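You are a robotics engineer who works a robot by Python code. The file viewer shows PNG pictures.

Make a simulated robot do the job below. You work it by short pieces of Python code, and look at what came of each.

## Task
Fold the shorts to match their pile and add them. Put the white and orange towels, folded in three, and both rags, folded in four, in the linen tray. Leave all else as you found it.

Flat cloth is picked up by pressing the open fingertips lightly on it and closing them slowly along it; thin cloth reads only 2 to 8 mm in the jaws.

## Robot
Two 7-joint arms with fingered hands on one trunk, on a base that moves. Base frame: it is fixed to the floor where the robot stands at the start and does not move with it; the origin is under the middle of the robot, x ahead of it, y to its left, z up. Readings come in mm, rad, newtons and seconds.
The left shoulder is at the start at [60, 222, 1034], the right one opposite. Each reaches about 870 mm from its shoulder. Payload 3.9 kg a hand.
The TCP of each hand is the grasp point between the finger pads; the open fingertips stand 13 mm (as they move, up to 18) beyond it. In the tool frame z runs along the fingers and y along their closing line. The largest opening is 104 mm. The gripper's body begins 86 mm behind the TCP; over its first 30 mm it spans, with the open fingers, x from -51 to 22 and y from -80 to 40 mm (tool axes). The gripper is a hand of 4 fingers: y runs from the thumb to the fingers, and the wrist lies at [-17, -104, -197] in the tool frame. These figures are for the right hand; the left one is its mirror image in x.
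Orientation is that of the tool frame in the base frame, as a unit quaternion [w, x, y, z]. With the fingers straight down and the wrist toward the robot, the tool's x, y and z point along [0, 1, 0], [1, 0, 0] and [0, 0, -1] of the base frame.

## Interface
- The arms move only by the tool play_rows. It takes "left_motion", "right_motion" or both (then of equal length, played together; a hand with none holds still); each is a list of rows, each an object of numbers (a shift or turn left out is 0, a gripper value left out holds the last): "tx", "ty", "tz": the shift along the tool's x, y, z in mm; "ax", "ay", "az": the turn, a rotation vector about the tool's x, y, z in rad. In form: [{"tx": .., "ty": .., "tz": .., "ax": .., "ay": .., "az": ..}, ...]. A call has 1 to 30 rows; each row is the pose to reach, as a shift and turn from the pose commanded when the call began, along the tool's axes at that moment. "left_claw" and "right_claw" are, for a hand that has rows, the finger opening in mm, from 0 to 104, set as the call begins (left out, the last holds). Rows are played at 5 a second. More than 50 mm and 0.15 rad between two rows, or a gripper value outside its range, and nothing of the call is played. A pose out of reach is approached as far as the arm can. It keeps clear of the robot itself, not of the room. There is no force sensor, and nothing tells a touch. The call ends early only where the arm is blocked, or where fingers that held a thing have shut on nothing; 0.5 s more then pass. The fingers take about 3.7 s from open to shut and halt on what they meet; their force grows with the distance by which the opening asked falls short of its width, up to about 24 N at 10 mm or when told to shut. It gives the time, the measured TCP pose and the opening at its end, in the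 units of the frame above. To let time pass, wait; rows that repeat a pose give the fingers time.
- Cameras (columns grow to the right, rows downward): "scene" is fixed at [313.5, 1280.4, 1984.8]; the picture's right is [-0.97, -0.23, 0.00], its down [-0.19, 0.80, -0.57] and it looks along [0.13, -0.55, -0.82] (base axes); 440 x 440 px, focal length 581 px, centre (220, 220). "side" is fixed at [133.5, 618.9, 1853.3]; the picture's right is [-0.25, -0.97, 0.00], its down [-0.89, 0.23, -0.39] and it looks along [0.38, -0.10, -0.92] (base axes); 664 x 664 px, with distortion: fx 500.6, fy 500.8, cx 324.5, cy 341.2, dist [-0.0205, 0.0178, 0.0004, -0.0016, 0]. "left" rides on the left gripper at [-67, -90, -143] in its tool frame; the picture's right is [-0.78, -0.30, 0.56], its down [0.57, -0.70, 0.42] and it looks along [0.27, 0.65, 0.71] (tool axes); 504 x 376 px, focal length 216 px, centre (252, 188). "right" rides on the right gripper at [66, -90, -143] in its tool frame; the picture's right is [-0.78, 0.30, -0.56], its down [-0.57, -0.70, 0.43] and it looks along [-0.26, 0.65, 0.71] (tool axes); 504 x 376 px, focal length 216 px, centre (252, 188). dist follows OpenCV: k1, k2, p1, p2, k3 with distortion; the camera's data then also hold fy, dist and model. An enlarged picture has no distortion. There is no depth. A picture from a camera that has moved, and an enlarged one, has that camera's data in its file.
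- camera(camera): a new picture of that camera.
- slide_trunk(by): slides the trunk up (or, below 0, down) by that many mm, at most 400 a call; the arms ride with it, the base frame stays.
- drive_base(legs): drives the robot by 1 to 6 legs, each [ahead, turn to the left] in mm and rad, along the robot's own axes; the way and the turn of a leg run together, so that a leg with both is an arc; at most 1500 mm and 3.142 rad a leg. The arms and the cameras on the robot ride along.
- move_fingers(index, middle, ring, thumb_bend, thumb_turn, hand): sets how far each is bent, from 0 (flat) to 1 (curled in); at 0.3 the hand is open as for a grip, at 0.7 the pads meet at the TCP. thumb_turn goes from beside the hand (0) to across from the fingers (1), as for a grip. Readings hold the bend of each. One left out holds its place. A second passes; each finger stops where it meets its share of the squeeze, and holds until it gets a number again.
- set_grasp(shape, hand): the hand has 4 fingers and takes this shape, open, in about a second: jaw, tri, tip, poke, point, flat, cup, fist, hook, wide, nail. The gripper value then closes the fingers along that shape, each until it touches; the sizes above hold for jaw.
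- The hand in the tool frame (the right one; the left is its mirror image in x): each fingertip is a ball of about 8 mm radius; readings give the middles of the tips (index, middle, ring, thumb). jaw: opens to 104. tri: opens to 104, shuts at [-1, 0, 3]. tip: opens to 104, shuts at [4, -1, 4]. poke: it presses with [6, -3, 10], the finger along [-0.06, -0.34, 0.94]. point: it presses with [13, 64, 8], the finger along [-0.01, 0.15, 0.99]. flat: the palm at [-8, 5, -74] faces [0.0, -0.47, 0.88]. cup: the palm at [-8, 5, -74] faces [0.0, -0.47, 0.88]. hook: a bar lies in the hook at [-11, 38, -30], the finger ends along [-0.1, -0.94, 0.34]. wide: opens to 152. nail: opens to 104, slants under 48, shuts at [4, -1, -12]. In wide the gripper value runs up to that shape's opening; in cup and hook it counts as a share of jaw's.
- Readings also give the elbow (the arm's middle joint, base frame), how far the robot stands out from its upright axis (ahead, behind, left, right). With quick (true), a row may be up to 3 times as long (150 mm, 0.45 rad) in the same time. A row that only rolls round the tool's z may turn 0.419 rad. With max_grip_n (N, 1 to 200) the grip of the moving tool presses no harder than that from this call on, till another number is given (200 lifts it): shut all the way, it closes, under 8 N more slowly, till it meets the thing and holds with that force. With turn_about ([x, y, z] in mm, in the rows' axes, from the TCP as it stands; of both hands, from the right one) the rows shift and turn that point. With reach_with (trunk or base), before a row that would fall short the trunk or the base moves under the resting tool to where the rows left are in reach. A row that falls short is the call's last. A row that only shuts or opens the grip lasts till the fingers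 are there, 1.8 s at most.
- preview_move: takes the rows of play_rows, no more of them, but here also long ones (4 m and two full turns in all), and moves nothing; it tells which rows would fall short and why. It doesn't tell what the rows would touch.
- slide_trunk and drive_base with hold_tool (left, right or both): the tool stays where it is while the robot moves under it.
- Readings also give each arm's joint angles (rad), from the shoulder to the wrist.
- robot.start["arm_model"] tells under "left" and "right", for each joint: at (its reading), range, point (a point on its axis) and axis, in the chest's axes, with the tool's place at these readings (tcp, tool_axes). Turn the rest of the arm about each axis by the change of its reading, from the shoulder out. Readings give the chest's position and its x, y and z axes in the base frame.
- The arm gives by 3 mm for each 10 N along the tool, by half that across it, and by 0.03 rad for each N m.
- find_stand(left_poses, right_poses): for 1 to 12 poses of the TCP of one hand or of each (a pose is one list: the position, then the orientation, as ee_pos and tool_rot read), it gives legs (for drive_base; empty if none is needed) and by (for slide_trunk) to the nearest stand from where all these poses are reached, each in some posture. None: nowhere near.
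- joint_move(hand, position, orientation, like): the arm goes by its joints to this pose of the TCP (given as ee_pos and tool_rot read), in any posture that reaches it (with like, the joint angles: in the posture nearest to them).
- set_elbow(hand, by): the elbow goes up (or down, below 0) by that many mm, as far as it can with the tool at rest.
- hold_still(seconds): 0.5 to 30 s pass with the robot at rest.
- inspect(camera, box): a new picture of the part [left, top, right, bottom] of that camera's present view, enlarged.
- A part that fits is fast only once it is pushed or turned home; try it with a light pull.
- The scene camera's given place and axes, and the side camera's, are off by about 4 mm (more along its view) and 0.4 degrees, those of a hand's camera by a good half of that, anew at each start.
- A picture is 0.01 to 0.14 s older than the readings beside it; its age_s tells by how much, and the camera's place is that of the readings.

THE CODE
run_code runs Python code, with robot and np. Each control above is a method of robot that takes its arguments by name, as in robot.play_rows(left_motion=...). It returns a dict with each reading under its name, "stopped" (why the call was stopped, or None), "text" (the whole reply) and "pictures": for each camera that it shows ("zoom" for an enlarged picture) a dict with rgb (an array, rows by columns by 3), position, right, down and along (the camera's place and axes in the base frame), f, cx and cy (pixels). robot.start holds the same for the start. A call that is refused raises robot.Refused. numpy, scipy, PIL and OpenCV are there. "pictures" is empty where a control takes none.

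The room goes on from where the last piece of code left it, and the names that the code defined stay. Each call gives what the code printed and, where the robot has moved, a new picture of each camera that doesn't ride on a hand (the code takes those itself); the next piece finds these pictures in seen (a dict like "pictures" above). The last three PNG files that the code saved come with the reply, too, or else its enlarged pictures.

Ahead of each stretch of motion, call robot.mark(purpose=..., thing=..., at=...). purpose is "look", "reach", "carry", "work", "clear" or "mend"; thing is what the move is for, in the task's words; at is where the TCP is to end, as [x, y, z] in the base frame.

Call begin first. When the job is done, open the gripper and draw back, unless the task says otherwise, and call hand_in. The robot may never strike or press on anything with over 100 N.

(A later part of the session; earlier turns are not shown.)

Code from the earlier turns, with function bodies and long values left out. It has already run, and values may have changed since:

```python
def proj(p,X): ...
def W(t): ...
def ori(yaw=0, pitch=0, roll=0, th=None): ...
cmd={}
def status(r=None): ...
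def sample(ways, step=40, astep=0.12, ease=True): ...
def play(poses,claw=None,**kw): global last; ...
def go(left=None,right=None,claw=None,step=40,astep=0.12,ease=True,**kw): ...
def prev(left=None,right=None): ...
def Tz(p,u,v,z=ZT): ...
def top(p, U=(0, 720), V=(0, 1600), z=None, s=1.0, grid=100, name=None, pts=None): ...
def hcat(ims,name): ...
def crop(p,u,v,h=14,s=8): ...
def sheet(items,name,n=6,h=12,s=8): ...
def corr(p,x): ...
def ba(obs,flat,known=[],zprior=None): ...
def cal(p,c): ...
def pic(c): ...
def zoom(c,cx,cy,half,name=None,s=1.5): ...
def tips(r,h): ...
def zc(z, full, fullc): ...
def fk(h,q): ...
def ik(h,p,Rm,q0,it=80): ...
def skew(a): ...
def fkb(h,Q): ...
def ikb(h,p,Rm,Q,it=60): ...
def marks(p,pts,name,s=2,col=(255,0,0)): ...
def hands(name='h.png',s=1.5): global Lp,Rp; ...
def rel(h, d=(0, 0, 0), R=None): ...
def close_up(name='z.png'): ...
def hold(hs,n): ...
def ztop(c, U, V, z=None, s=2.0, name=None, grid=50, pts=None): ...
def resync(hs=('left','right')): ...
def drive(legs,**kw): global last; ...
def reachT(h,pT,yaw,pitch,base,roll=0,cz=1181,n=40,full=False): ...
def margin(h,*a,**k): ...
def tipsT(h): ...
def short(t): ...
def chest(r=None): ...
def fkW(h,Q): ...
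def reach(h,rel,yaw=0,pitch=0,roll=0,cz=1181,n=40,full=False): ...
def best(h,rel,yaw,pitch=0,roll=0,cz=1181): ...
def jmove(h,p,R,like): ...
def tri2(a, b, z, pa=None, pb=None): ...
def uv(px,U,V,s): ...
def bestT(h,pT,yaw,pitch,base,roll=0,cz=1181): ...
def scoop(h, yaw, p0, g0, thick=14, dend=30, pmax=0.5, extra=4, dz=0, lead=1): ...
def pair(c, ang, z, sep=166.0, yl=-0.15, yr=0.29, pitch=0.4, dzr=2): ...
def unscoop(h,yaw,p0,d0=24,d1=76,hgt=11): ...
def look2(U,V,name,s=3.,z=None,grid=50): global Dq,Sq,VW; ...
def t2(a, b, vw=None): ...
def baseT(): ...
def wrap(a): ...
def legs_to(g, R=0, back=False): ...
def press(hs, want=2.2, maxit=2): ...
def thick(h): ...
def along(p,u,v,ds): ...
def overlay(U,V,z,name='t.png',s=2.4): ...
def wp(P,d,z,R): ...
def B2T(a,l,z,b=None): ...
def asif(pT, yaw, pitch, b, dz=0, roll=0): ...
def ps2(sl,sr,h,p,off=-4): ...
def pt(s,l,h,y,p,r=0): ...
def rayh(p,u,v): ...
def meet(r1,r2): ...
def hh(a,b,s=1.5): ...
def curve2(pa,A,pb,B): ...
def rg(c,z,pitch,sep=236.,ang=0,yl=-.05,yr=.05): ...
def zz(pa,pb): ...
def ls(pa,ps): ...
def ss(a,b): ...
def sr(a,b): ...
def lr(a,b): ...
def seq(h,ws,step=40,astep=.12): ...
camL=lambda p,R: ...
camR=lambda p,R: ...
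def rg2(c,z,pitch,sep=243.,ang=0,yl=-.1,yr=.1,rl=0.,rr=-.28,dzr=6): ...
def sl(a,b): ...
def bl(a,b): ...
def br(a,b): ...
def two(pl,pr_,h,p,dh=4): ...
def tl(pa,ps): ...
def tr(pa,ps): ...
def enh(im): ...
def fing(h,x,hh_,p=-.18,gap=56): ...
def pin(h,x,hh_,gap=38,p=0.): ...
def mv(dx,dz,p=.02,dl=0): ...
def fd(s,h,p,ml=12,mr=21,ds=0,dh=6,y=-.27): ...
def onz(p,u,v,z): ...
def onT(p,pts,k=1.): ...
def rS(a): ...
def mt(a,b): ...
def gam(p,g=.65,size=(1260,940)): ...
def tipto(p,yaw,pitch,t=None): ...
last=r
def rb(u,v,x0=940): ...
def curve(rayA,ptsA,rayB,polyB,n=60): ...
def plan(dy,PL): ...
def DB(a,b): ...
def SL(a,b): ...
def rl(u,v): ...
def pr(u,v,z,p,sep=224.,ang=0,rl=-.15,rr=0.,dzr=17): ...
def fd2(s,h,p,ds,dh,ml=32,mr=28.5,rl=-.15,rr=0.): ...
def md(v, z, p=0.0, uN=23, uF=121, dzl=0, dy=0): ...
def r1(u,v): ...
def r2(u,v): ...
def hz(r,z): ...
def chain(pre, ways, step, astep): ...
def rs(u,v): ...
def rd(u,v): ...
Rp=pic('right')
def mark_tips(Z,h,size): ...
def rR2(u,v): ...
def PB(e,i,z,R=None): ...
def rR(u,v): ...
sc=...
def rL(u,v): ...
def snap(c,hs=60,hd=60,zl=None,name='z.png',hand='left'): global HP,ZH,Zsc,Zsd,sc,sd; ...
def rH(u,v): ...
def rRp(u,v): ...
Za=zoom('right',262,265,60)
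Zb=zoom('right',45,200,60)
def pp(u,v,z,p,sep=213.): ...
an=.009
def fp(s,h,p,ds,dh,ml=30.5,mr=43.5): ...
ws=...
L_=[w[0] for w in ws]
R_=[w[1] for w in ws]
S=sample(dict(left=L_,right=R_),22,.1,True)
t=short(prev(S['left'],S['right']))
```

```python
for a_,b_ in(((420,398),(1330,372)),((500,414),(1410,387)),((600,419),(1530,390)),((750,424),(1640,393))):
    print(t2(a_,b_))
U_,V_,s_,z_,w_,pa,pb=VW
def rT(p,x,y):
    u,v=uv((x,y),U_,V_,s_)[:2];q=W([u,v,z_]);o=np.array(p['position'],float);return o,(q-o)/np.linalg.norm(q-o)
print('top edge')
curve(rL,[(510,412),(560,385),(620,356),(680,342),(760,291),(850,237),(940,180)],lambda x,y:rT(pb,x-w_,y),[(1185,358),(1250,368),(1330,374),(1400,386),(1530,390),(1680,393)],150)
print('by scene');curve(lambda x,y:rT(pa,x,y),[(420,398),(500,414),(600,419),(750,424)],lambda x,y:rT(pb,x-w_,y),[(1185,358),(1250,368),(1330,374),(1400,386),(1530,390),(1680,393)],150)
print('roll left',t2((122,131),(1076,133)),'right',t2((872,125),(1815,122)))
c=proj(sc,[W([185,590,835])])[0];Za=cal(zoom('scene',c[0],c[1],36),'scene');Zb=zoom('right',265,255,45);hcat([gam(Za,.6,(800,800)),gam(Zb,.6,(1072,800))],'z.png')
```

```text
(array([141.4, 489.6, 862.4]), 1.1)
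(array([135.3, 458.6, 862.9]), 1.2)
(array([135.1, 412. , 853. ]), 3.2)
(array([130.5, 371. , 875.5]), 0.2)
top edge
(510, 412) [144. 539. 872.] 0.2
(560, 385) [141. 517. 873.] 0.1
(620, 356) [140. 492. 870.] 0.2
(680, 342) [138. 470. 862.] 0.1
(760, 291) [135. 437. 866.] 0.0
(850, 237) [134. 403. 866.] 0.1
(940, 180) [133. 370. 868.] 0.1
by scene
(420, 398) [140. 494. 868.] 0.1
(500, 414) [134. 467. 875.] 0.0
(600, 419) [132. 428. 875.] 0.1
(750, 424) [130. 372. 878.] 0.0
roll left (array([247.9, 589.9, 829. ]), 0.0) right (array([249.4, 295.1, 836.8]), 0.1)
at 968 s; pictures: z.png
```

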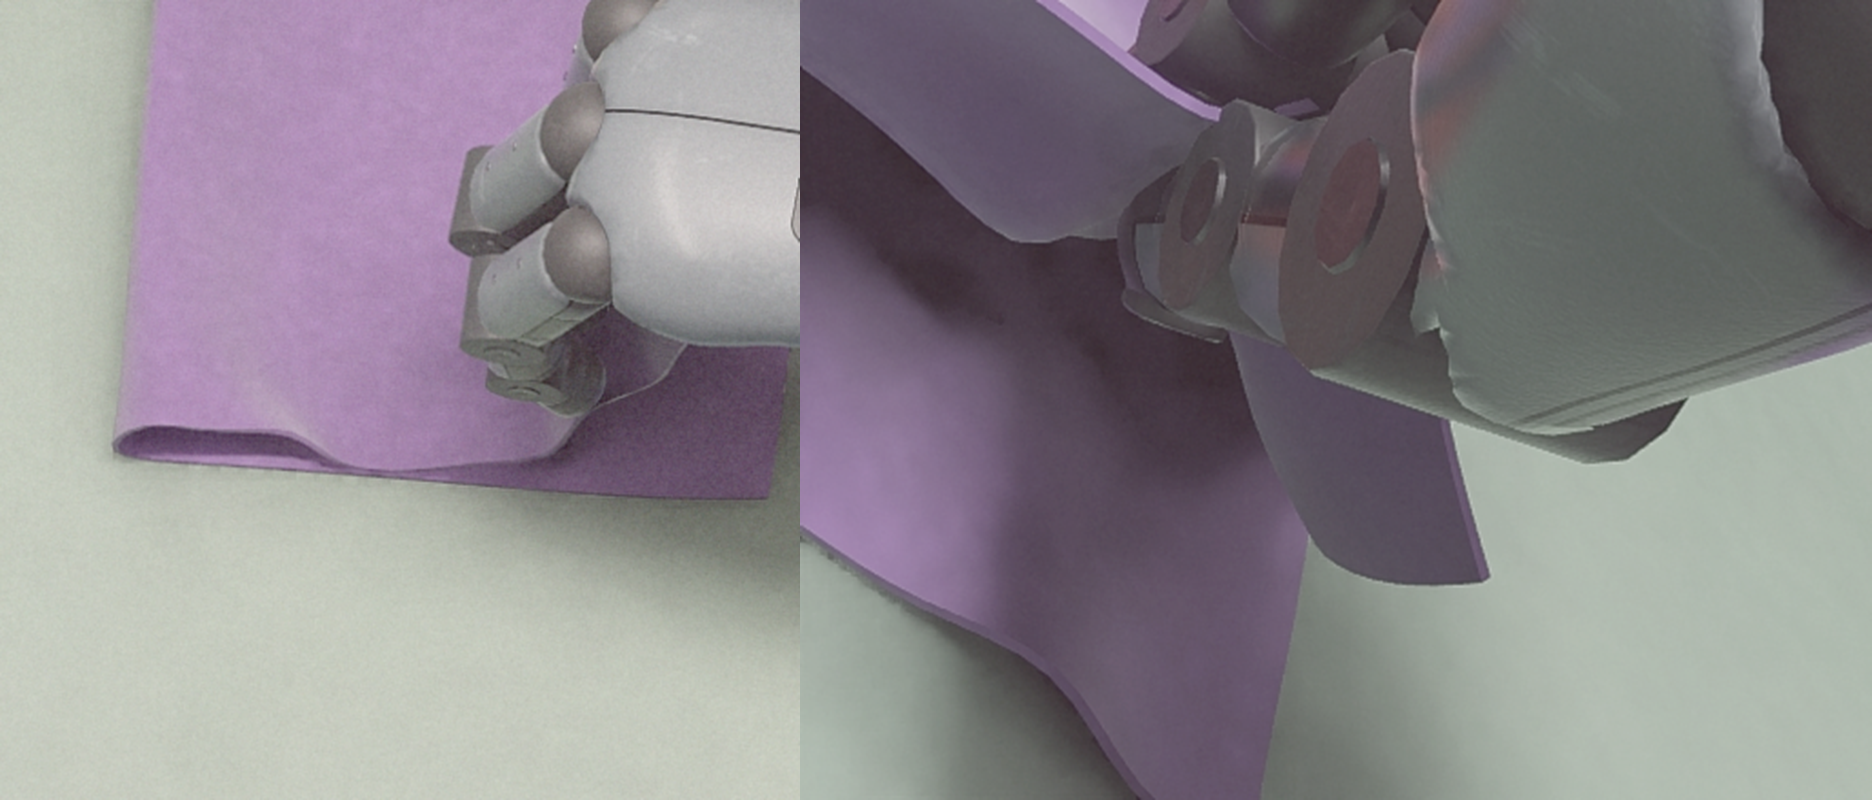

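```python
w0=[fp(28,31,.44,-7,3),fp(24,26,.47,-6,2)]
ws=[fp(23,25,.48,-6,2),fp(20,24,.48,-6,2),fp(13,23,.48,-6,2),fp(4,23,.48,-5,2),fp(-6,23,.48,-4,2),fp(-15,24,.48,-3,2),fp(-22,32,.45,-2,2),fp(-22,52,.4,-2,2,ml=24,mr=34),fp(-14,78,.3,0,0,ml=15,mr=20)]
t=short(prev([w[0] for w in w0+ws],[w[1] for w in w0+ws]));print(t)
if t.startswith('every'):
    play({'left':[w[0] for w in w0],'right':[w[1] for w in w0]})
    robot.mark(purpose='clear',thing='purple rag',at=[float(x) for x in ws[-1][0][0]])
    play({'left':[w[0] for w in ws],'right':[w[1] for w in ws]},claw=dict(left=16,right=16))
    status();hands('h.png',1.9);look2((60,300),(260,640),'a.png',s=2.5,z=828,grid=20)
```

```text
every row is in reach
left T [102.6 573.8 900.8] err [0.4 0.4 0.5] rot err 0.004 gap 15.0 elb [-293.  875. 1099.] q [ 0.2   1.33 -0.75  2.3   0.09 -0.78  1.43]
right T [104.4 320.5 900.2] err [ 0.1 -0.4 -0.1] rot err 0.006 gap 16.8 elb [-189.  -28. 1022.] q [ 0.59  0.85 -1.11  2.2  -0.03 -1.32  1.36]
base [-423.  381.] -0.004 chest z 1181.0 t 971.1 stopped None
at 971 s; pictures: scene, side, h.png, a.png
```

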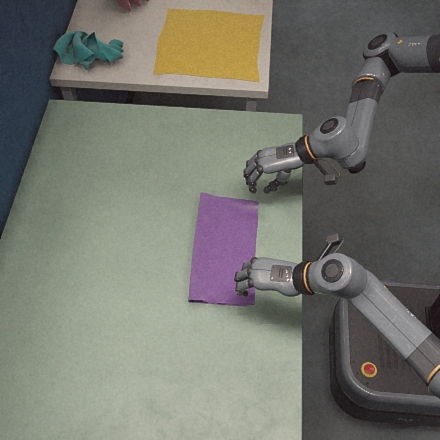

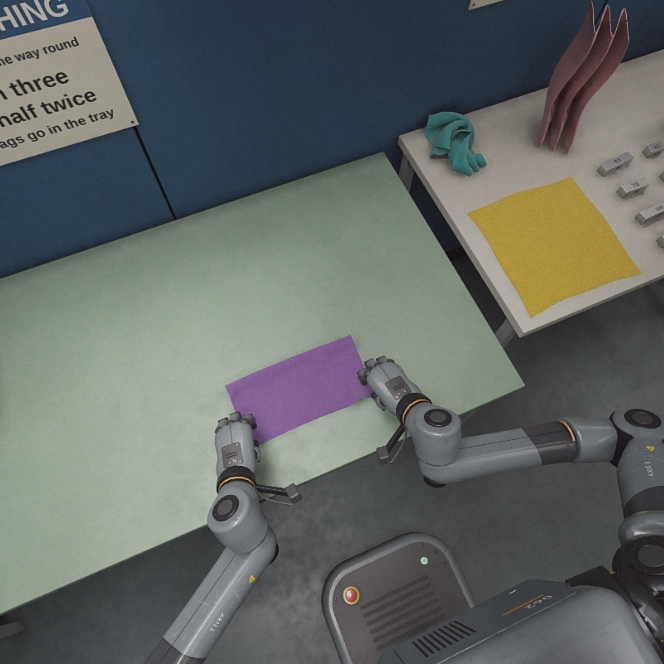

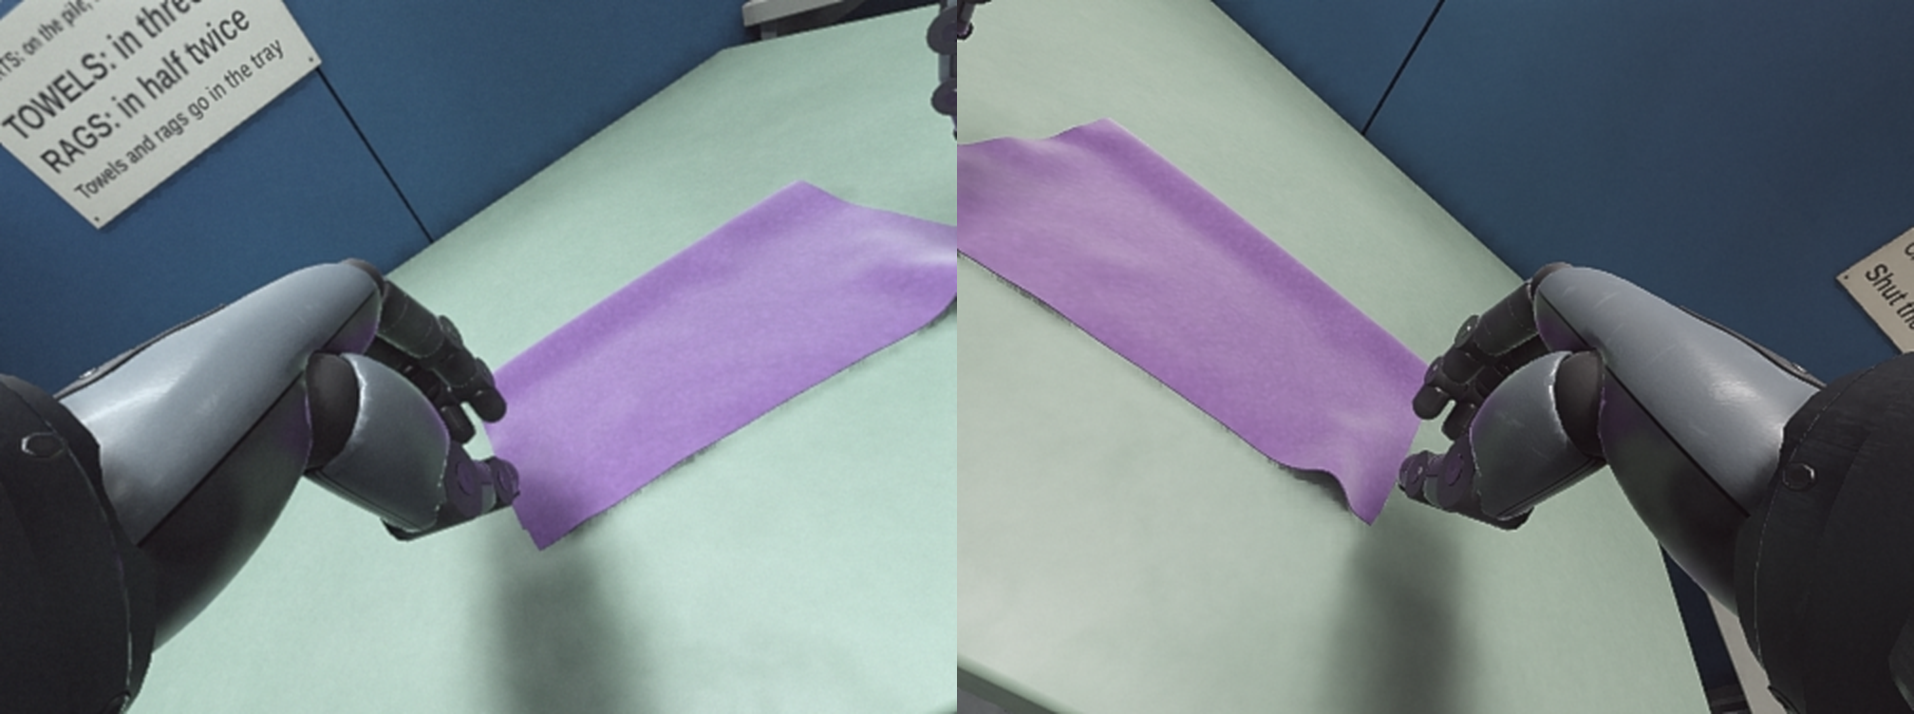

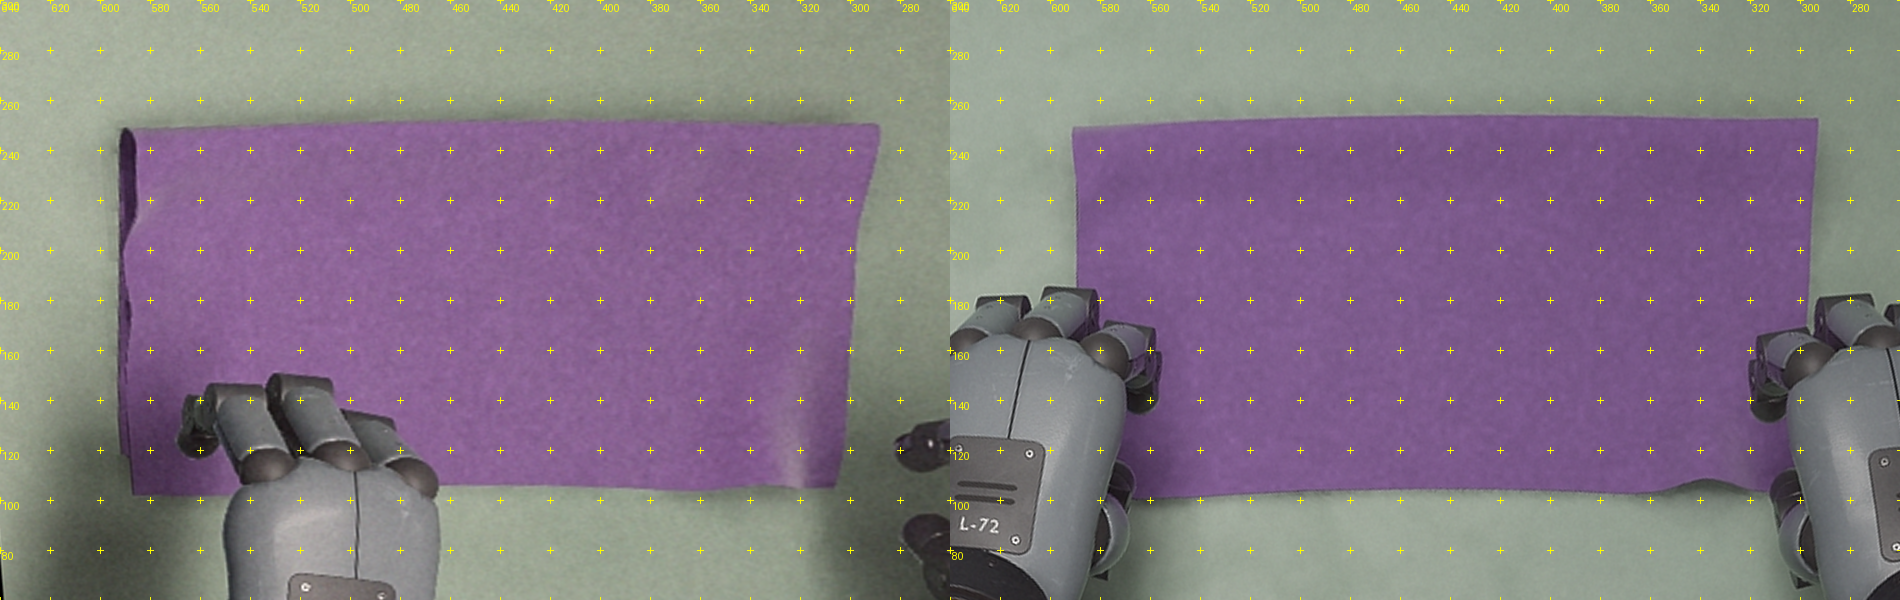

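```python
mn=np.array([103.,454.]);am=.005;dw=np.array([np.cos(am),np.sin(am)]);dl=np.array([-dw[1],dw[0]])
def mp(v,z,p=0.,dzl=0): return md(v,z,p,uN=30,uF=126,dzl=dzl)
a_,b_=mp(0,880);a2,b2=mp(0,848)
L_=[(W([195,568,905]),ori(-.75,.15,-.05)),(W([227,498,895]),ori(-1.38,.03)),a_,a2];R_=[(W([120,348,905]),ori(.83,.15)),(W([132,418,895]),ori(1.42,.03)),b_,b2]
S=sample(dict(left=L_,right=R_),30,.13,True);print(len(S['left']),[int(np.linalg.norm(camL(*a_)-camR(*b_))) for a_,b_ in zip(S['left'],S['right'])])
rest=[mp(0,832),mp(0,970),mp(-30,960),mp(60,910,.3),mp(150,850,.4),mp(190,850,.4)]
t=short(prev(S['left']+[w[0] for w in rest],S['right']+[w[1] for w in rest]));print(t)
if t.startswith('every'):
    robot.mark(purpose='reach',thing='purple rag',at=[float(x) for x in mp(0,832)[1][0]])
    play(S,claw=dict(left=74,right=74));status();print(tipsT('left'),tipsT('right'));hands('h.png',1.9);look2((60,300),(260,640),'a.png',s=2.5,z=828,grid=20)
```

```text
15 [174, 197, 221, 245, 268, 290, 296, 291, 284, 275, 264, 239, 203, 203, 203]
left hand would fall short: row 21 (row 21: the arm is stretched; short by 19.0 mm and 0.0 rad; the last pose is in reach with the trunk moved by -50.0 mm; with reach_with the robot looks for a place from which the rows are in rea | right hand would fall short: row 20, 21 (row 20: the arm is stretched; short by 21.0 mm and 0.017 rad; no clear posture reaches the last pose from here; it does with the base 200.0 mm ahead and 0.0 to the left and the trunk moved
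at 971 s; pictures: scene, side
```

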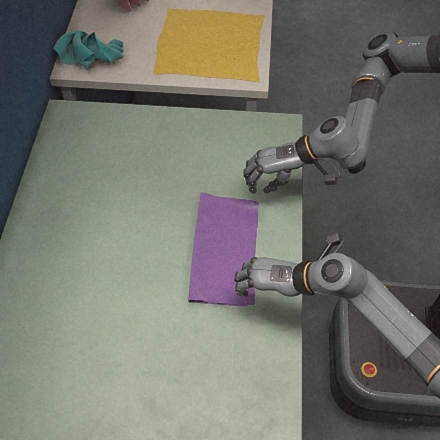

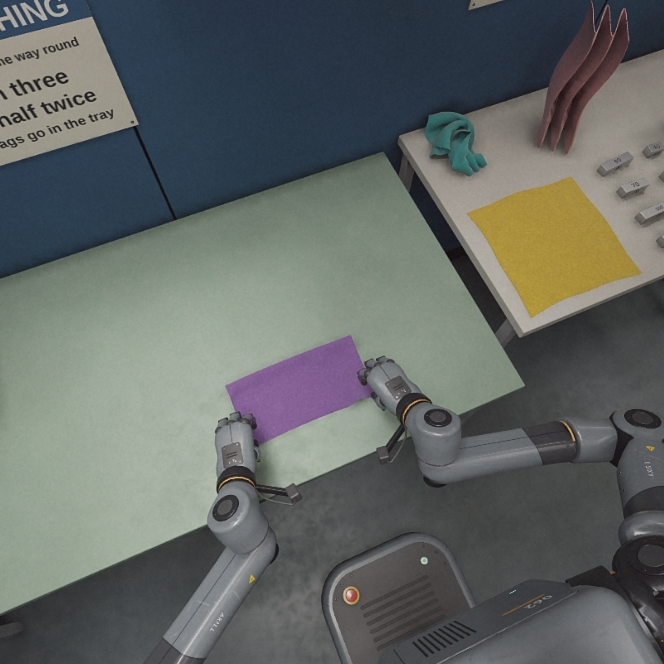

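```python
def mp(v,z,p=0.,dzl=0,du=0): return md(v,z,p,uN=30+du,uF=126+du,dzl=dzl)
rest=[mp(0,832),mp(0,960),mp(-100,965,du=-35),mp(0,910,.3,du=-35),mp(70,850,.4,du=-35),mp(112,850,.4,du=-35)]
t=short(prev(S['left']+[w[0] for w in rest],S['right']+[w[1] for w in rest]));print(t)
if t.startswith('every'):
    robot.mark(purpose='reach',thing='purple rag',at=[float(x) for x in mp(0,832)[1][0]])
    play(S,claw=dict(left=74,right=74));status();print(tipsT('left'),tipsT('right'));hands('h.png',1.9);look2((60,300),(260,640),'a.png',s=2.5,z=828,grid=20)
```

```text
every row is in reach
left T [229.1 454.9 847.7] err [ 0.1  0.3 -0.3] rot err 0.003 gap 76.4 elb [ -70.  697. 1123.] q [ 1.18  0.65 -1.15  1.1   1.92 -1.1  -1.09]
right T [133.8 454.1 846.9] err [ 0.8  0.1 -1.1] rot err 0.002 gap 73.6 elb [ -67.   82. 1116.] q [ 1.2   0.57 -1.29  1.5   1.66 -0.87 -0.58]
base [-423.  381.] -0.004 chest z 1181.3 t 974.7 stopped None
[[218. 411. 844.]
 [240. 410. 844.]
 [263. 412. 847.]
 [228. 501. 845.]] [[123. 497. 843.]
 [145. 499. 842.]
 [166. 499. 846.]
 [133. 408. 844.]]
at 975 s; pictures: scene, side, h.png, a.png
```

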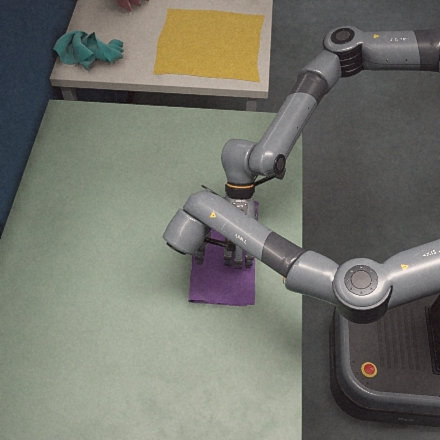

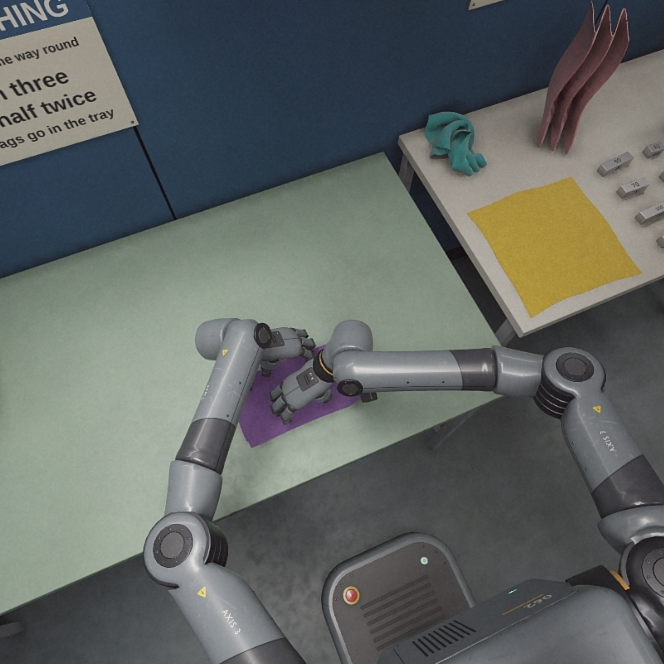

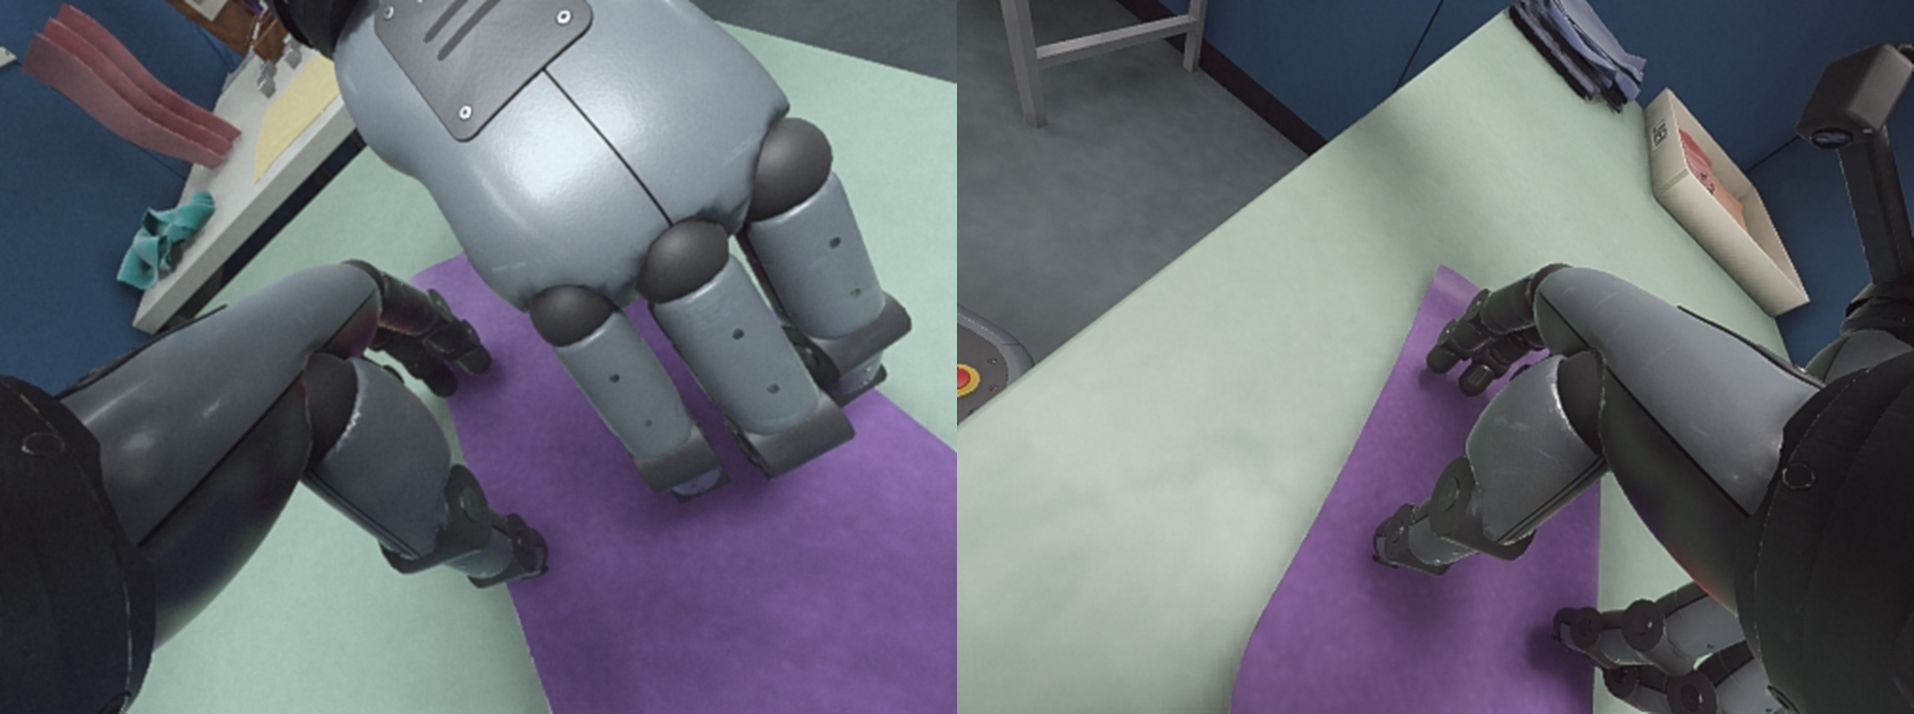

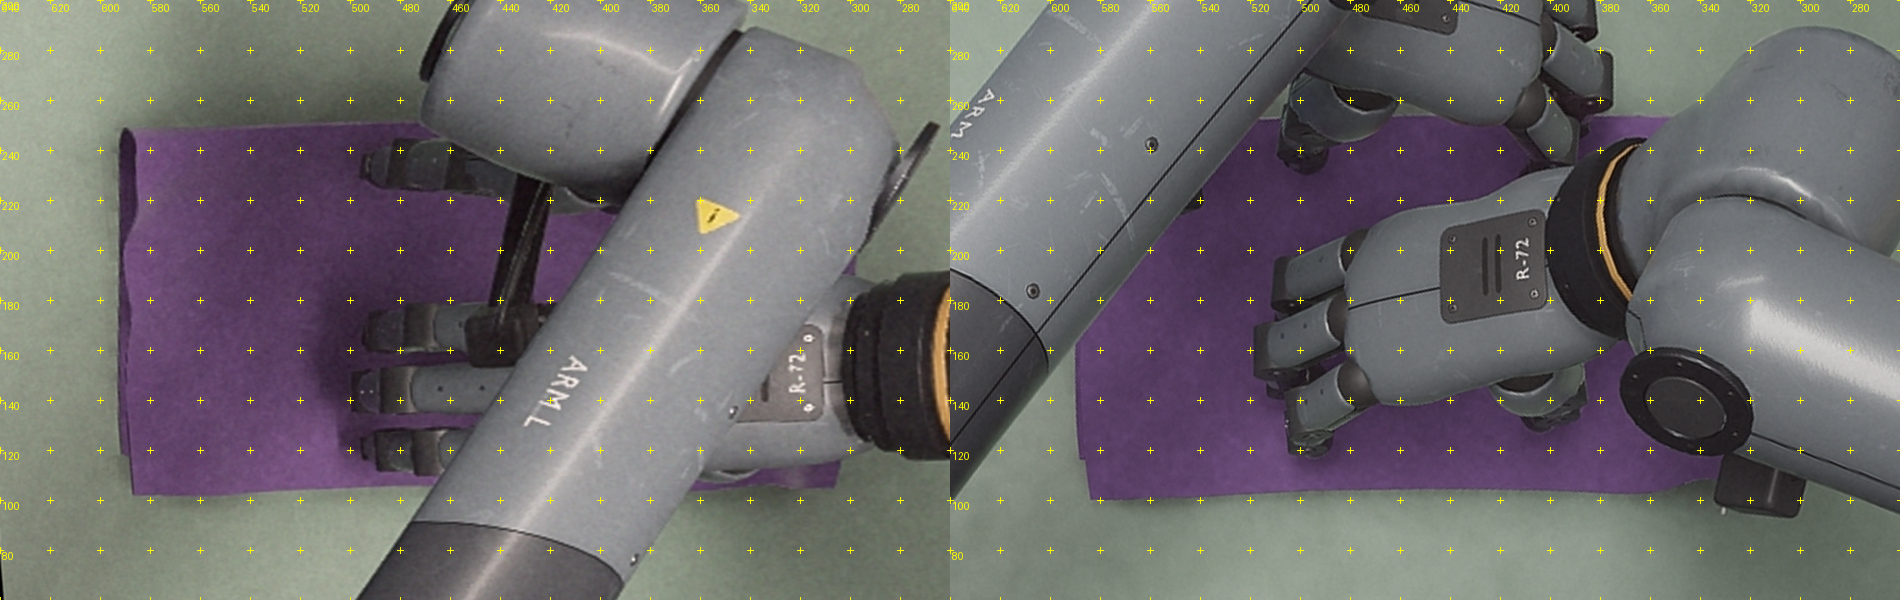

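```python
def mp(v,z,p=0.,dzl=0,du=0): return md(v,z,p,uN=35+du,uF=121+du,dzl=dzl)
ws=[mp(0,842),mp(0,835,dzl=-3)]
t=short(prev([w[0] for w in ws],[w[1] for w in ws]));print(t)
if t.startswith('every'):
    play({'left':[w[0] for w in ws],'right':[w[1] for w in ws]})
    print({h:round(last[h+'_ee_pos'][2]-cmd[h][0][2],1) for h in cmd});press(['left','right'],2.4);status();print(tipsT('left'),tipsT('right'),last['left_fingertips'],last['right_fingertips'])
```

```text
every row is in reach
{'left': np.float64(0.0), 'right': np.float64(1.0)}
give {'left': np.float64(2.2), 'right': np.float64(2.6)} z {'left': 829.0, 'right': 836.2}
left T [224.  454.2 829. ] err [ 0.1 -0.4  2.2] rot err 0.005 gap 65.1 elb [ -72.  696. 1113.] q [ 1.14  0.64 -1.15  1.09  1.91 -1.07 -1.1 ]
right T [138.5 454.3 836.2] err [0.5 0.2 2.6] rot err 0.006 gap 72.0 elb [ -68.   87. 1110.] q [ 1.18  0.55 -1.28  1.45  1.66 -0.86 -0.62]
base [-423.  381.] -0.004 chest z 1181.4 t 977.5 stopped None
[[214. 415. 825.]
 [236. 415. 825.]
 [257. 421. 828.]
 [224. 494. 826.]] [[127. 497. 832.]
 [150. 498. 833.]
 [172. 492. 836.]
 [139. 412. 833.]] [[-10.7, 39.0, 3.9], [11.7, 38.9, 3.7], [32.6, 33.9, 1.4], [0.5, -39.4, 3.3]] [[11.2, 42.8, 4.8], [-11.3, 43.3, 3.9], [-33.4, 37.7, 0.8], [-0.1, -42.1, 3.2]]
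at 977 s; pictures: scene, side
```

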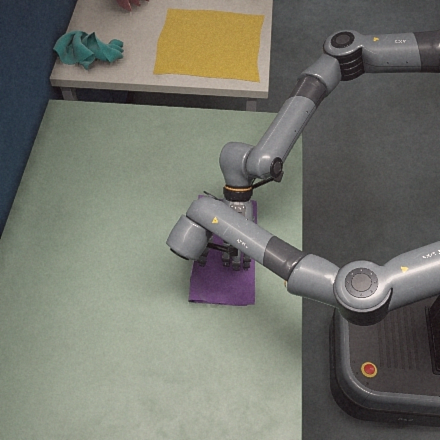

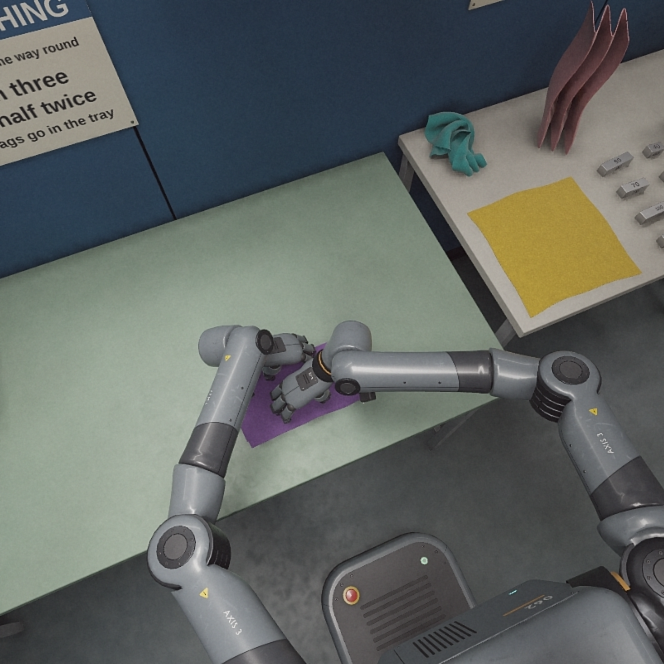

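```python
pl=rel('left',(0,0,-1),ori(am-np.pi/2,.012));pr_=rel('right',(0,0,-.7),ori(am+np.pi/2,.012))
play({'left':[pl]*14,'right':[pr_]*14},claw=dict(left=0,right=0));status();print(tipsT('left'),tipsT('right'),thick('left'),thick('right'))
hands('h.png',1.9);look2((60,300),(260,640),'a.png',s=2.5,z=828,grid=20);a_=zoom('right',215,240,80);gam(a_,.6,(1260,940)).save('z.png')
```

```text
left T [223.7 454.  829. ] err [-0.2 -0.6  3.2] rot err 0.006 gap 9.4 elb [ -73.  697. 1112.] q [ 1.14  0.64 -1.14  1.09  1.91 -1.07 -1.11]
right T [138.7 454.3 836. ] err [0.7 0.2 3.1] rot err 0.003 gap 10.8 elb [ -68.   87. 1109.] q [ 1.18  0.55 -1.28  1.45  1.67 -0.86 -0.62]
base [-423.  381.] -0.004 chest z 1181.4 t 980.8 stopped None
[[216. 441. 825.]
 [235. 441. 827.]
 [253. 447. 829.]
 [221. 457. 830.]] [[131. 468. 833.]
 [149. 466. 832.]
 [169. 464. 836.]
 [138. 451. 836.]] [4.1 7. ] [5.3 5.3]
at 981 s; pictures: scene, side, h.png, a.png, z.png
```

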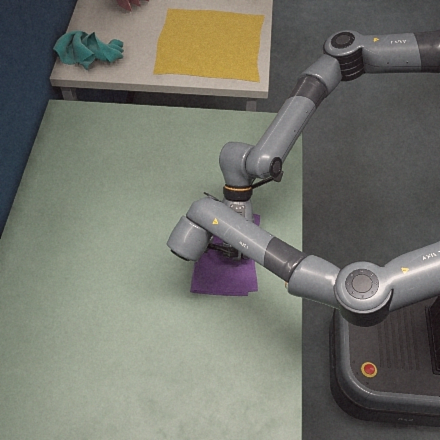

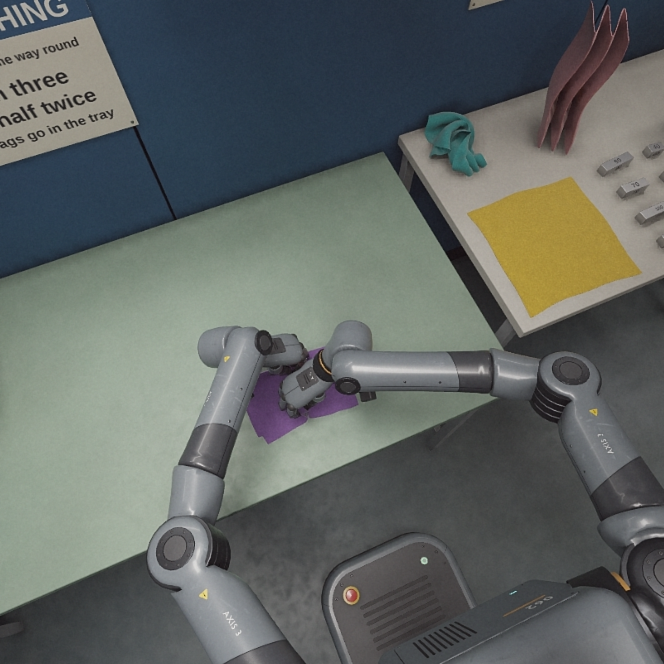

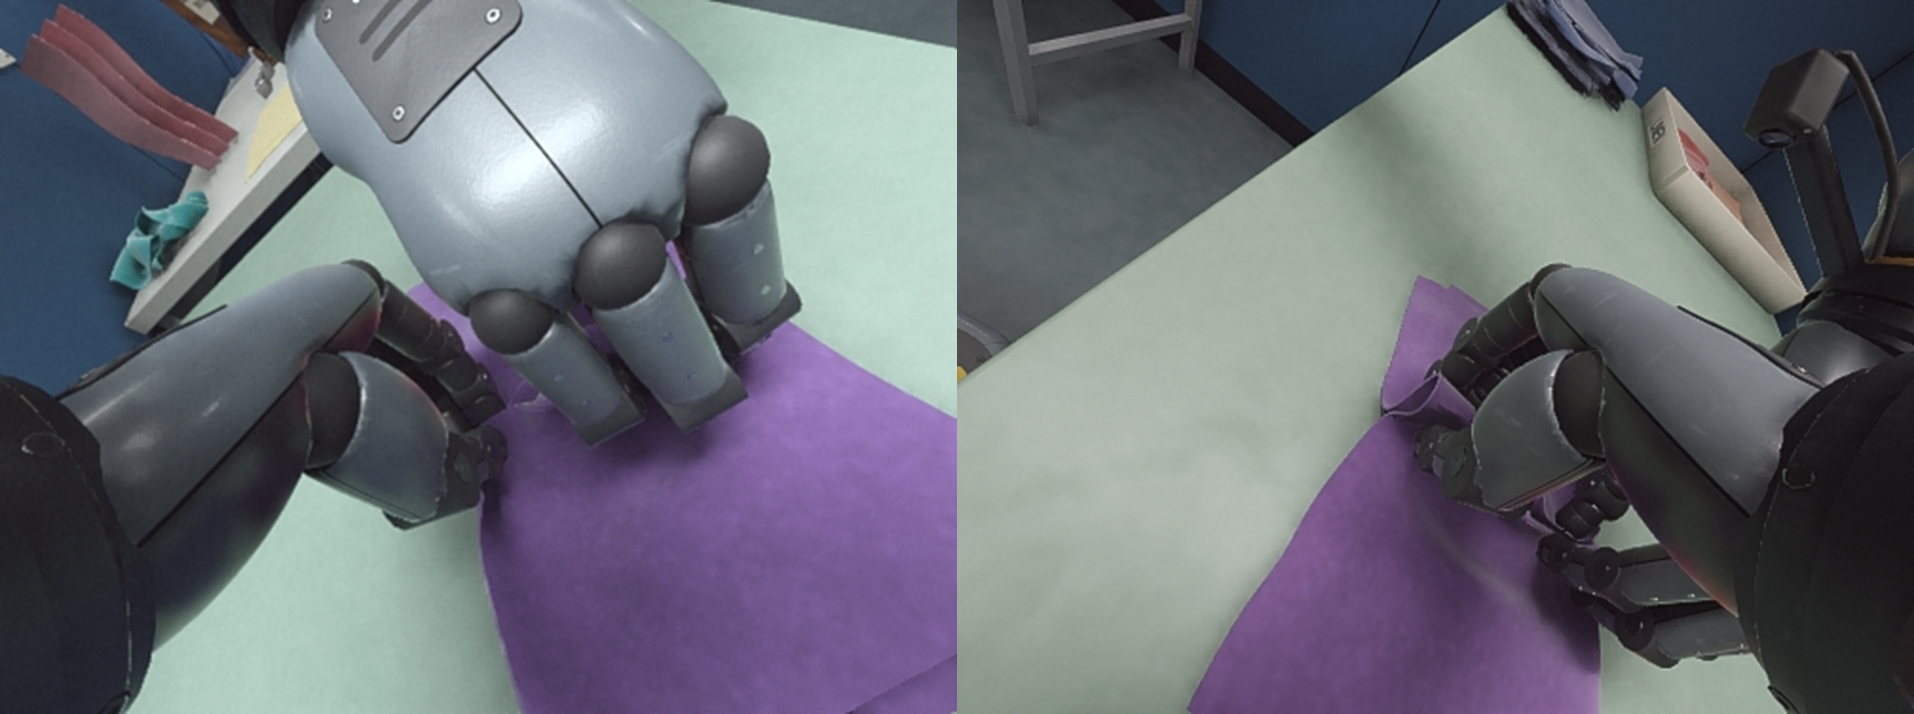

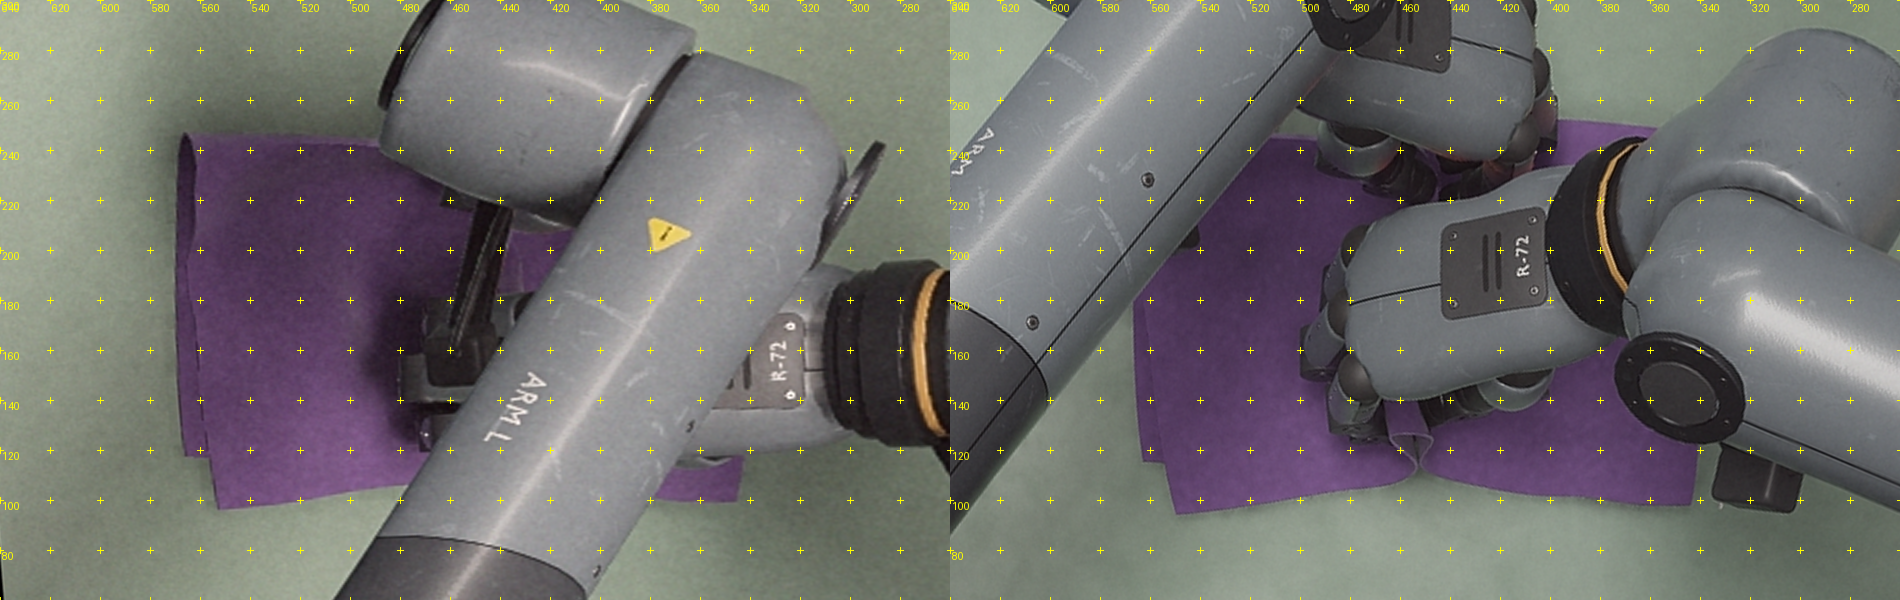

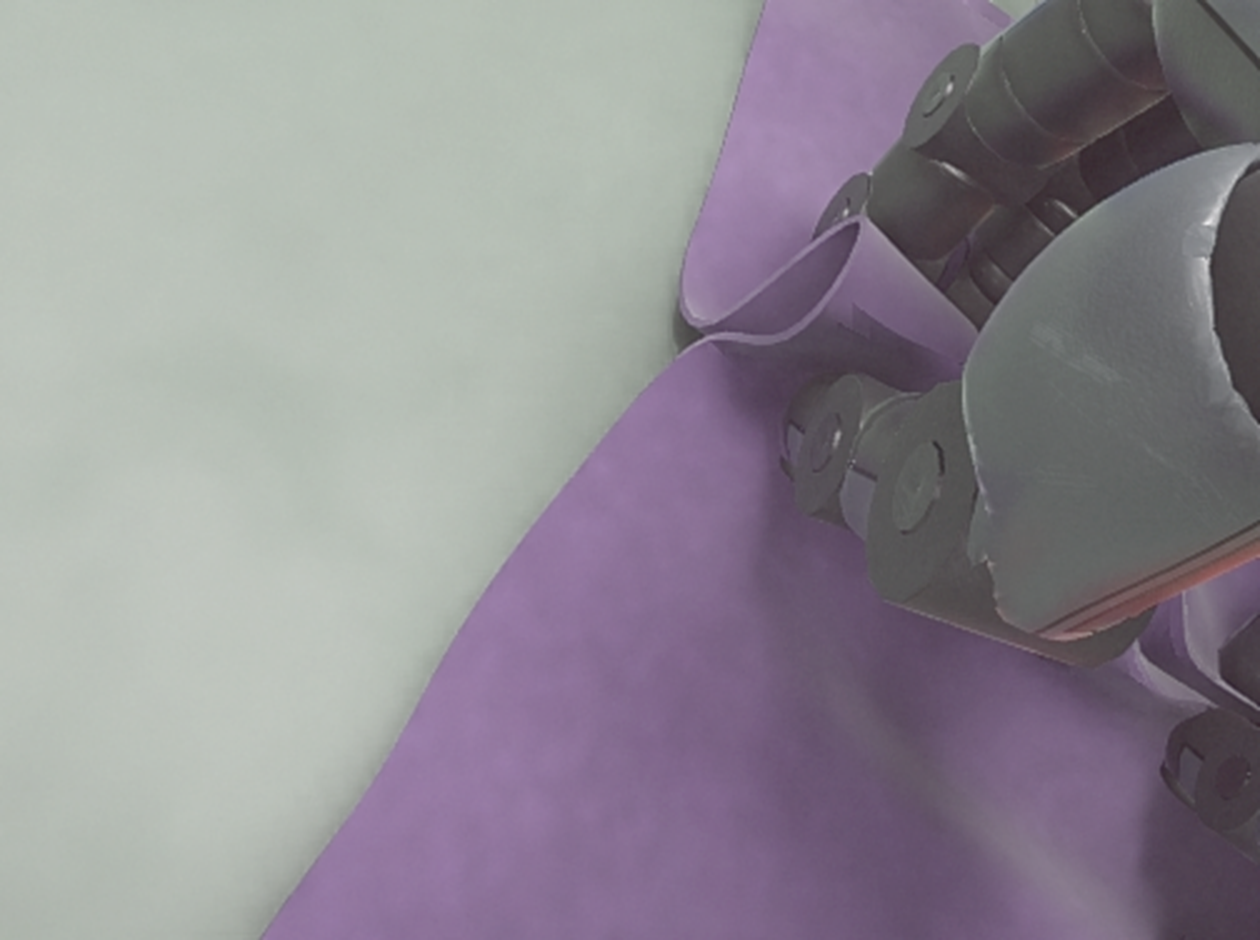

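```python
robot.mark(purpose='work',thing='purple rag',at=[float(x) for x in mp(70,850,.4,du=-35)[1][0]])
ws=[mp(v,z,dzl=-5,du=du) for v,z,du in((0,841,0),(0,855,0),(0,878,0),(0,905,0),(-2,932,-1),(-12,955,-6),(-35,966,-15),(-65,968,-25),(-90,966,-33),(-100,964,-35))]
play({'left':[w[0] for w in ws],'right':[w[1] for w in ws]});status();print(thick('left'),thick('right'))
hands('h.png',1.9);sd=cal(pic('side'),'side');c=proj(sd,[W([120,354,900])])[0]
Zsd=cal(zoom('side',c[0],c[1],50),'side');ZR=zoom('right',215,255,90);hcat([gam(Zsd,.7,(752,752)),gam(ZR,.6,(1008,752))],'z.png')
```

```text
left T [189.8 354.6 958.3] err [ 0.3  0.2 -0.7] rot err 0.000 gap 3.7 elb [ -59.  691. 1173.] q [ 1.34  0.69 -1.16  1.4   1.87 -1.07 -0.7 ]
right T [104.1 354.  963.6] err [ 0.6  0.1 -0.4] rot err 0.003 gap 6.9 elb [-108.  -18. 1174.] q [ 1.21  0.99 -1.11  1.88  1.82 -1.02 -0.55]
base [-423.  381.] -0.004 chest z 1183.7 t 983.4 stopped None
[2.8 5.2] [3.9 7.2]
at 985 s; pictures: scene, side, h.png, z.png
```

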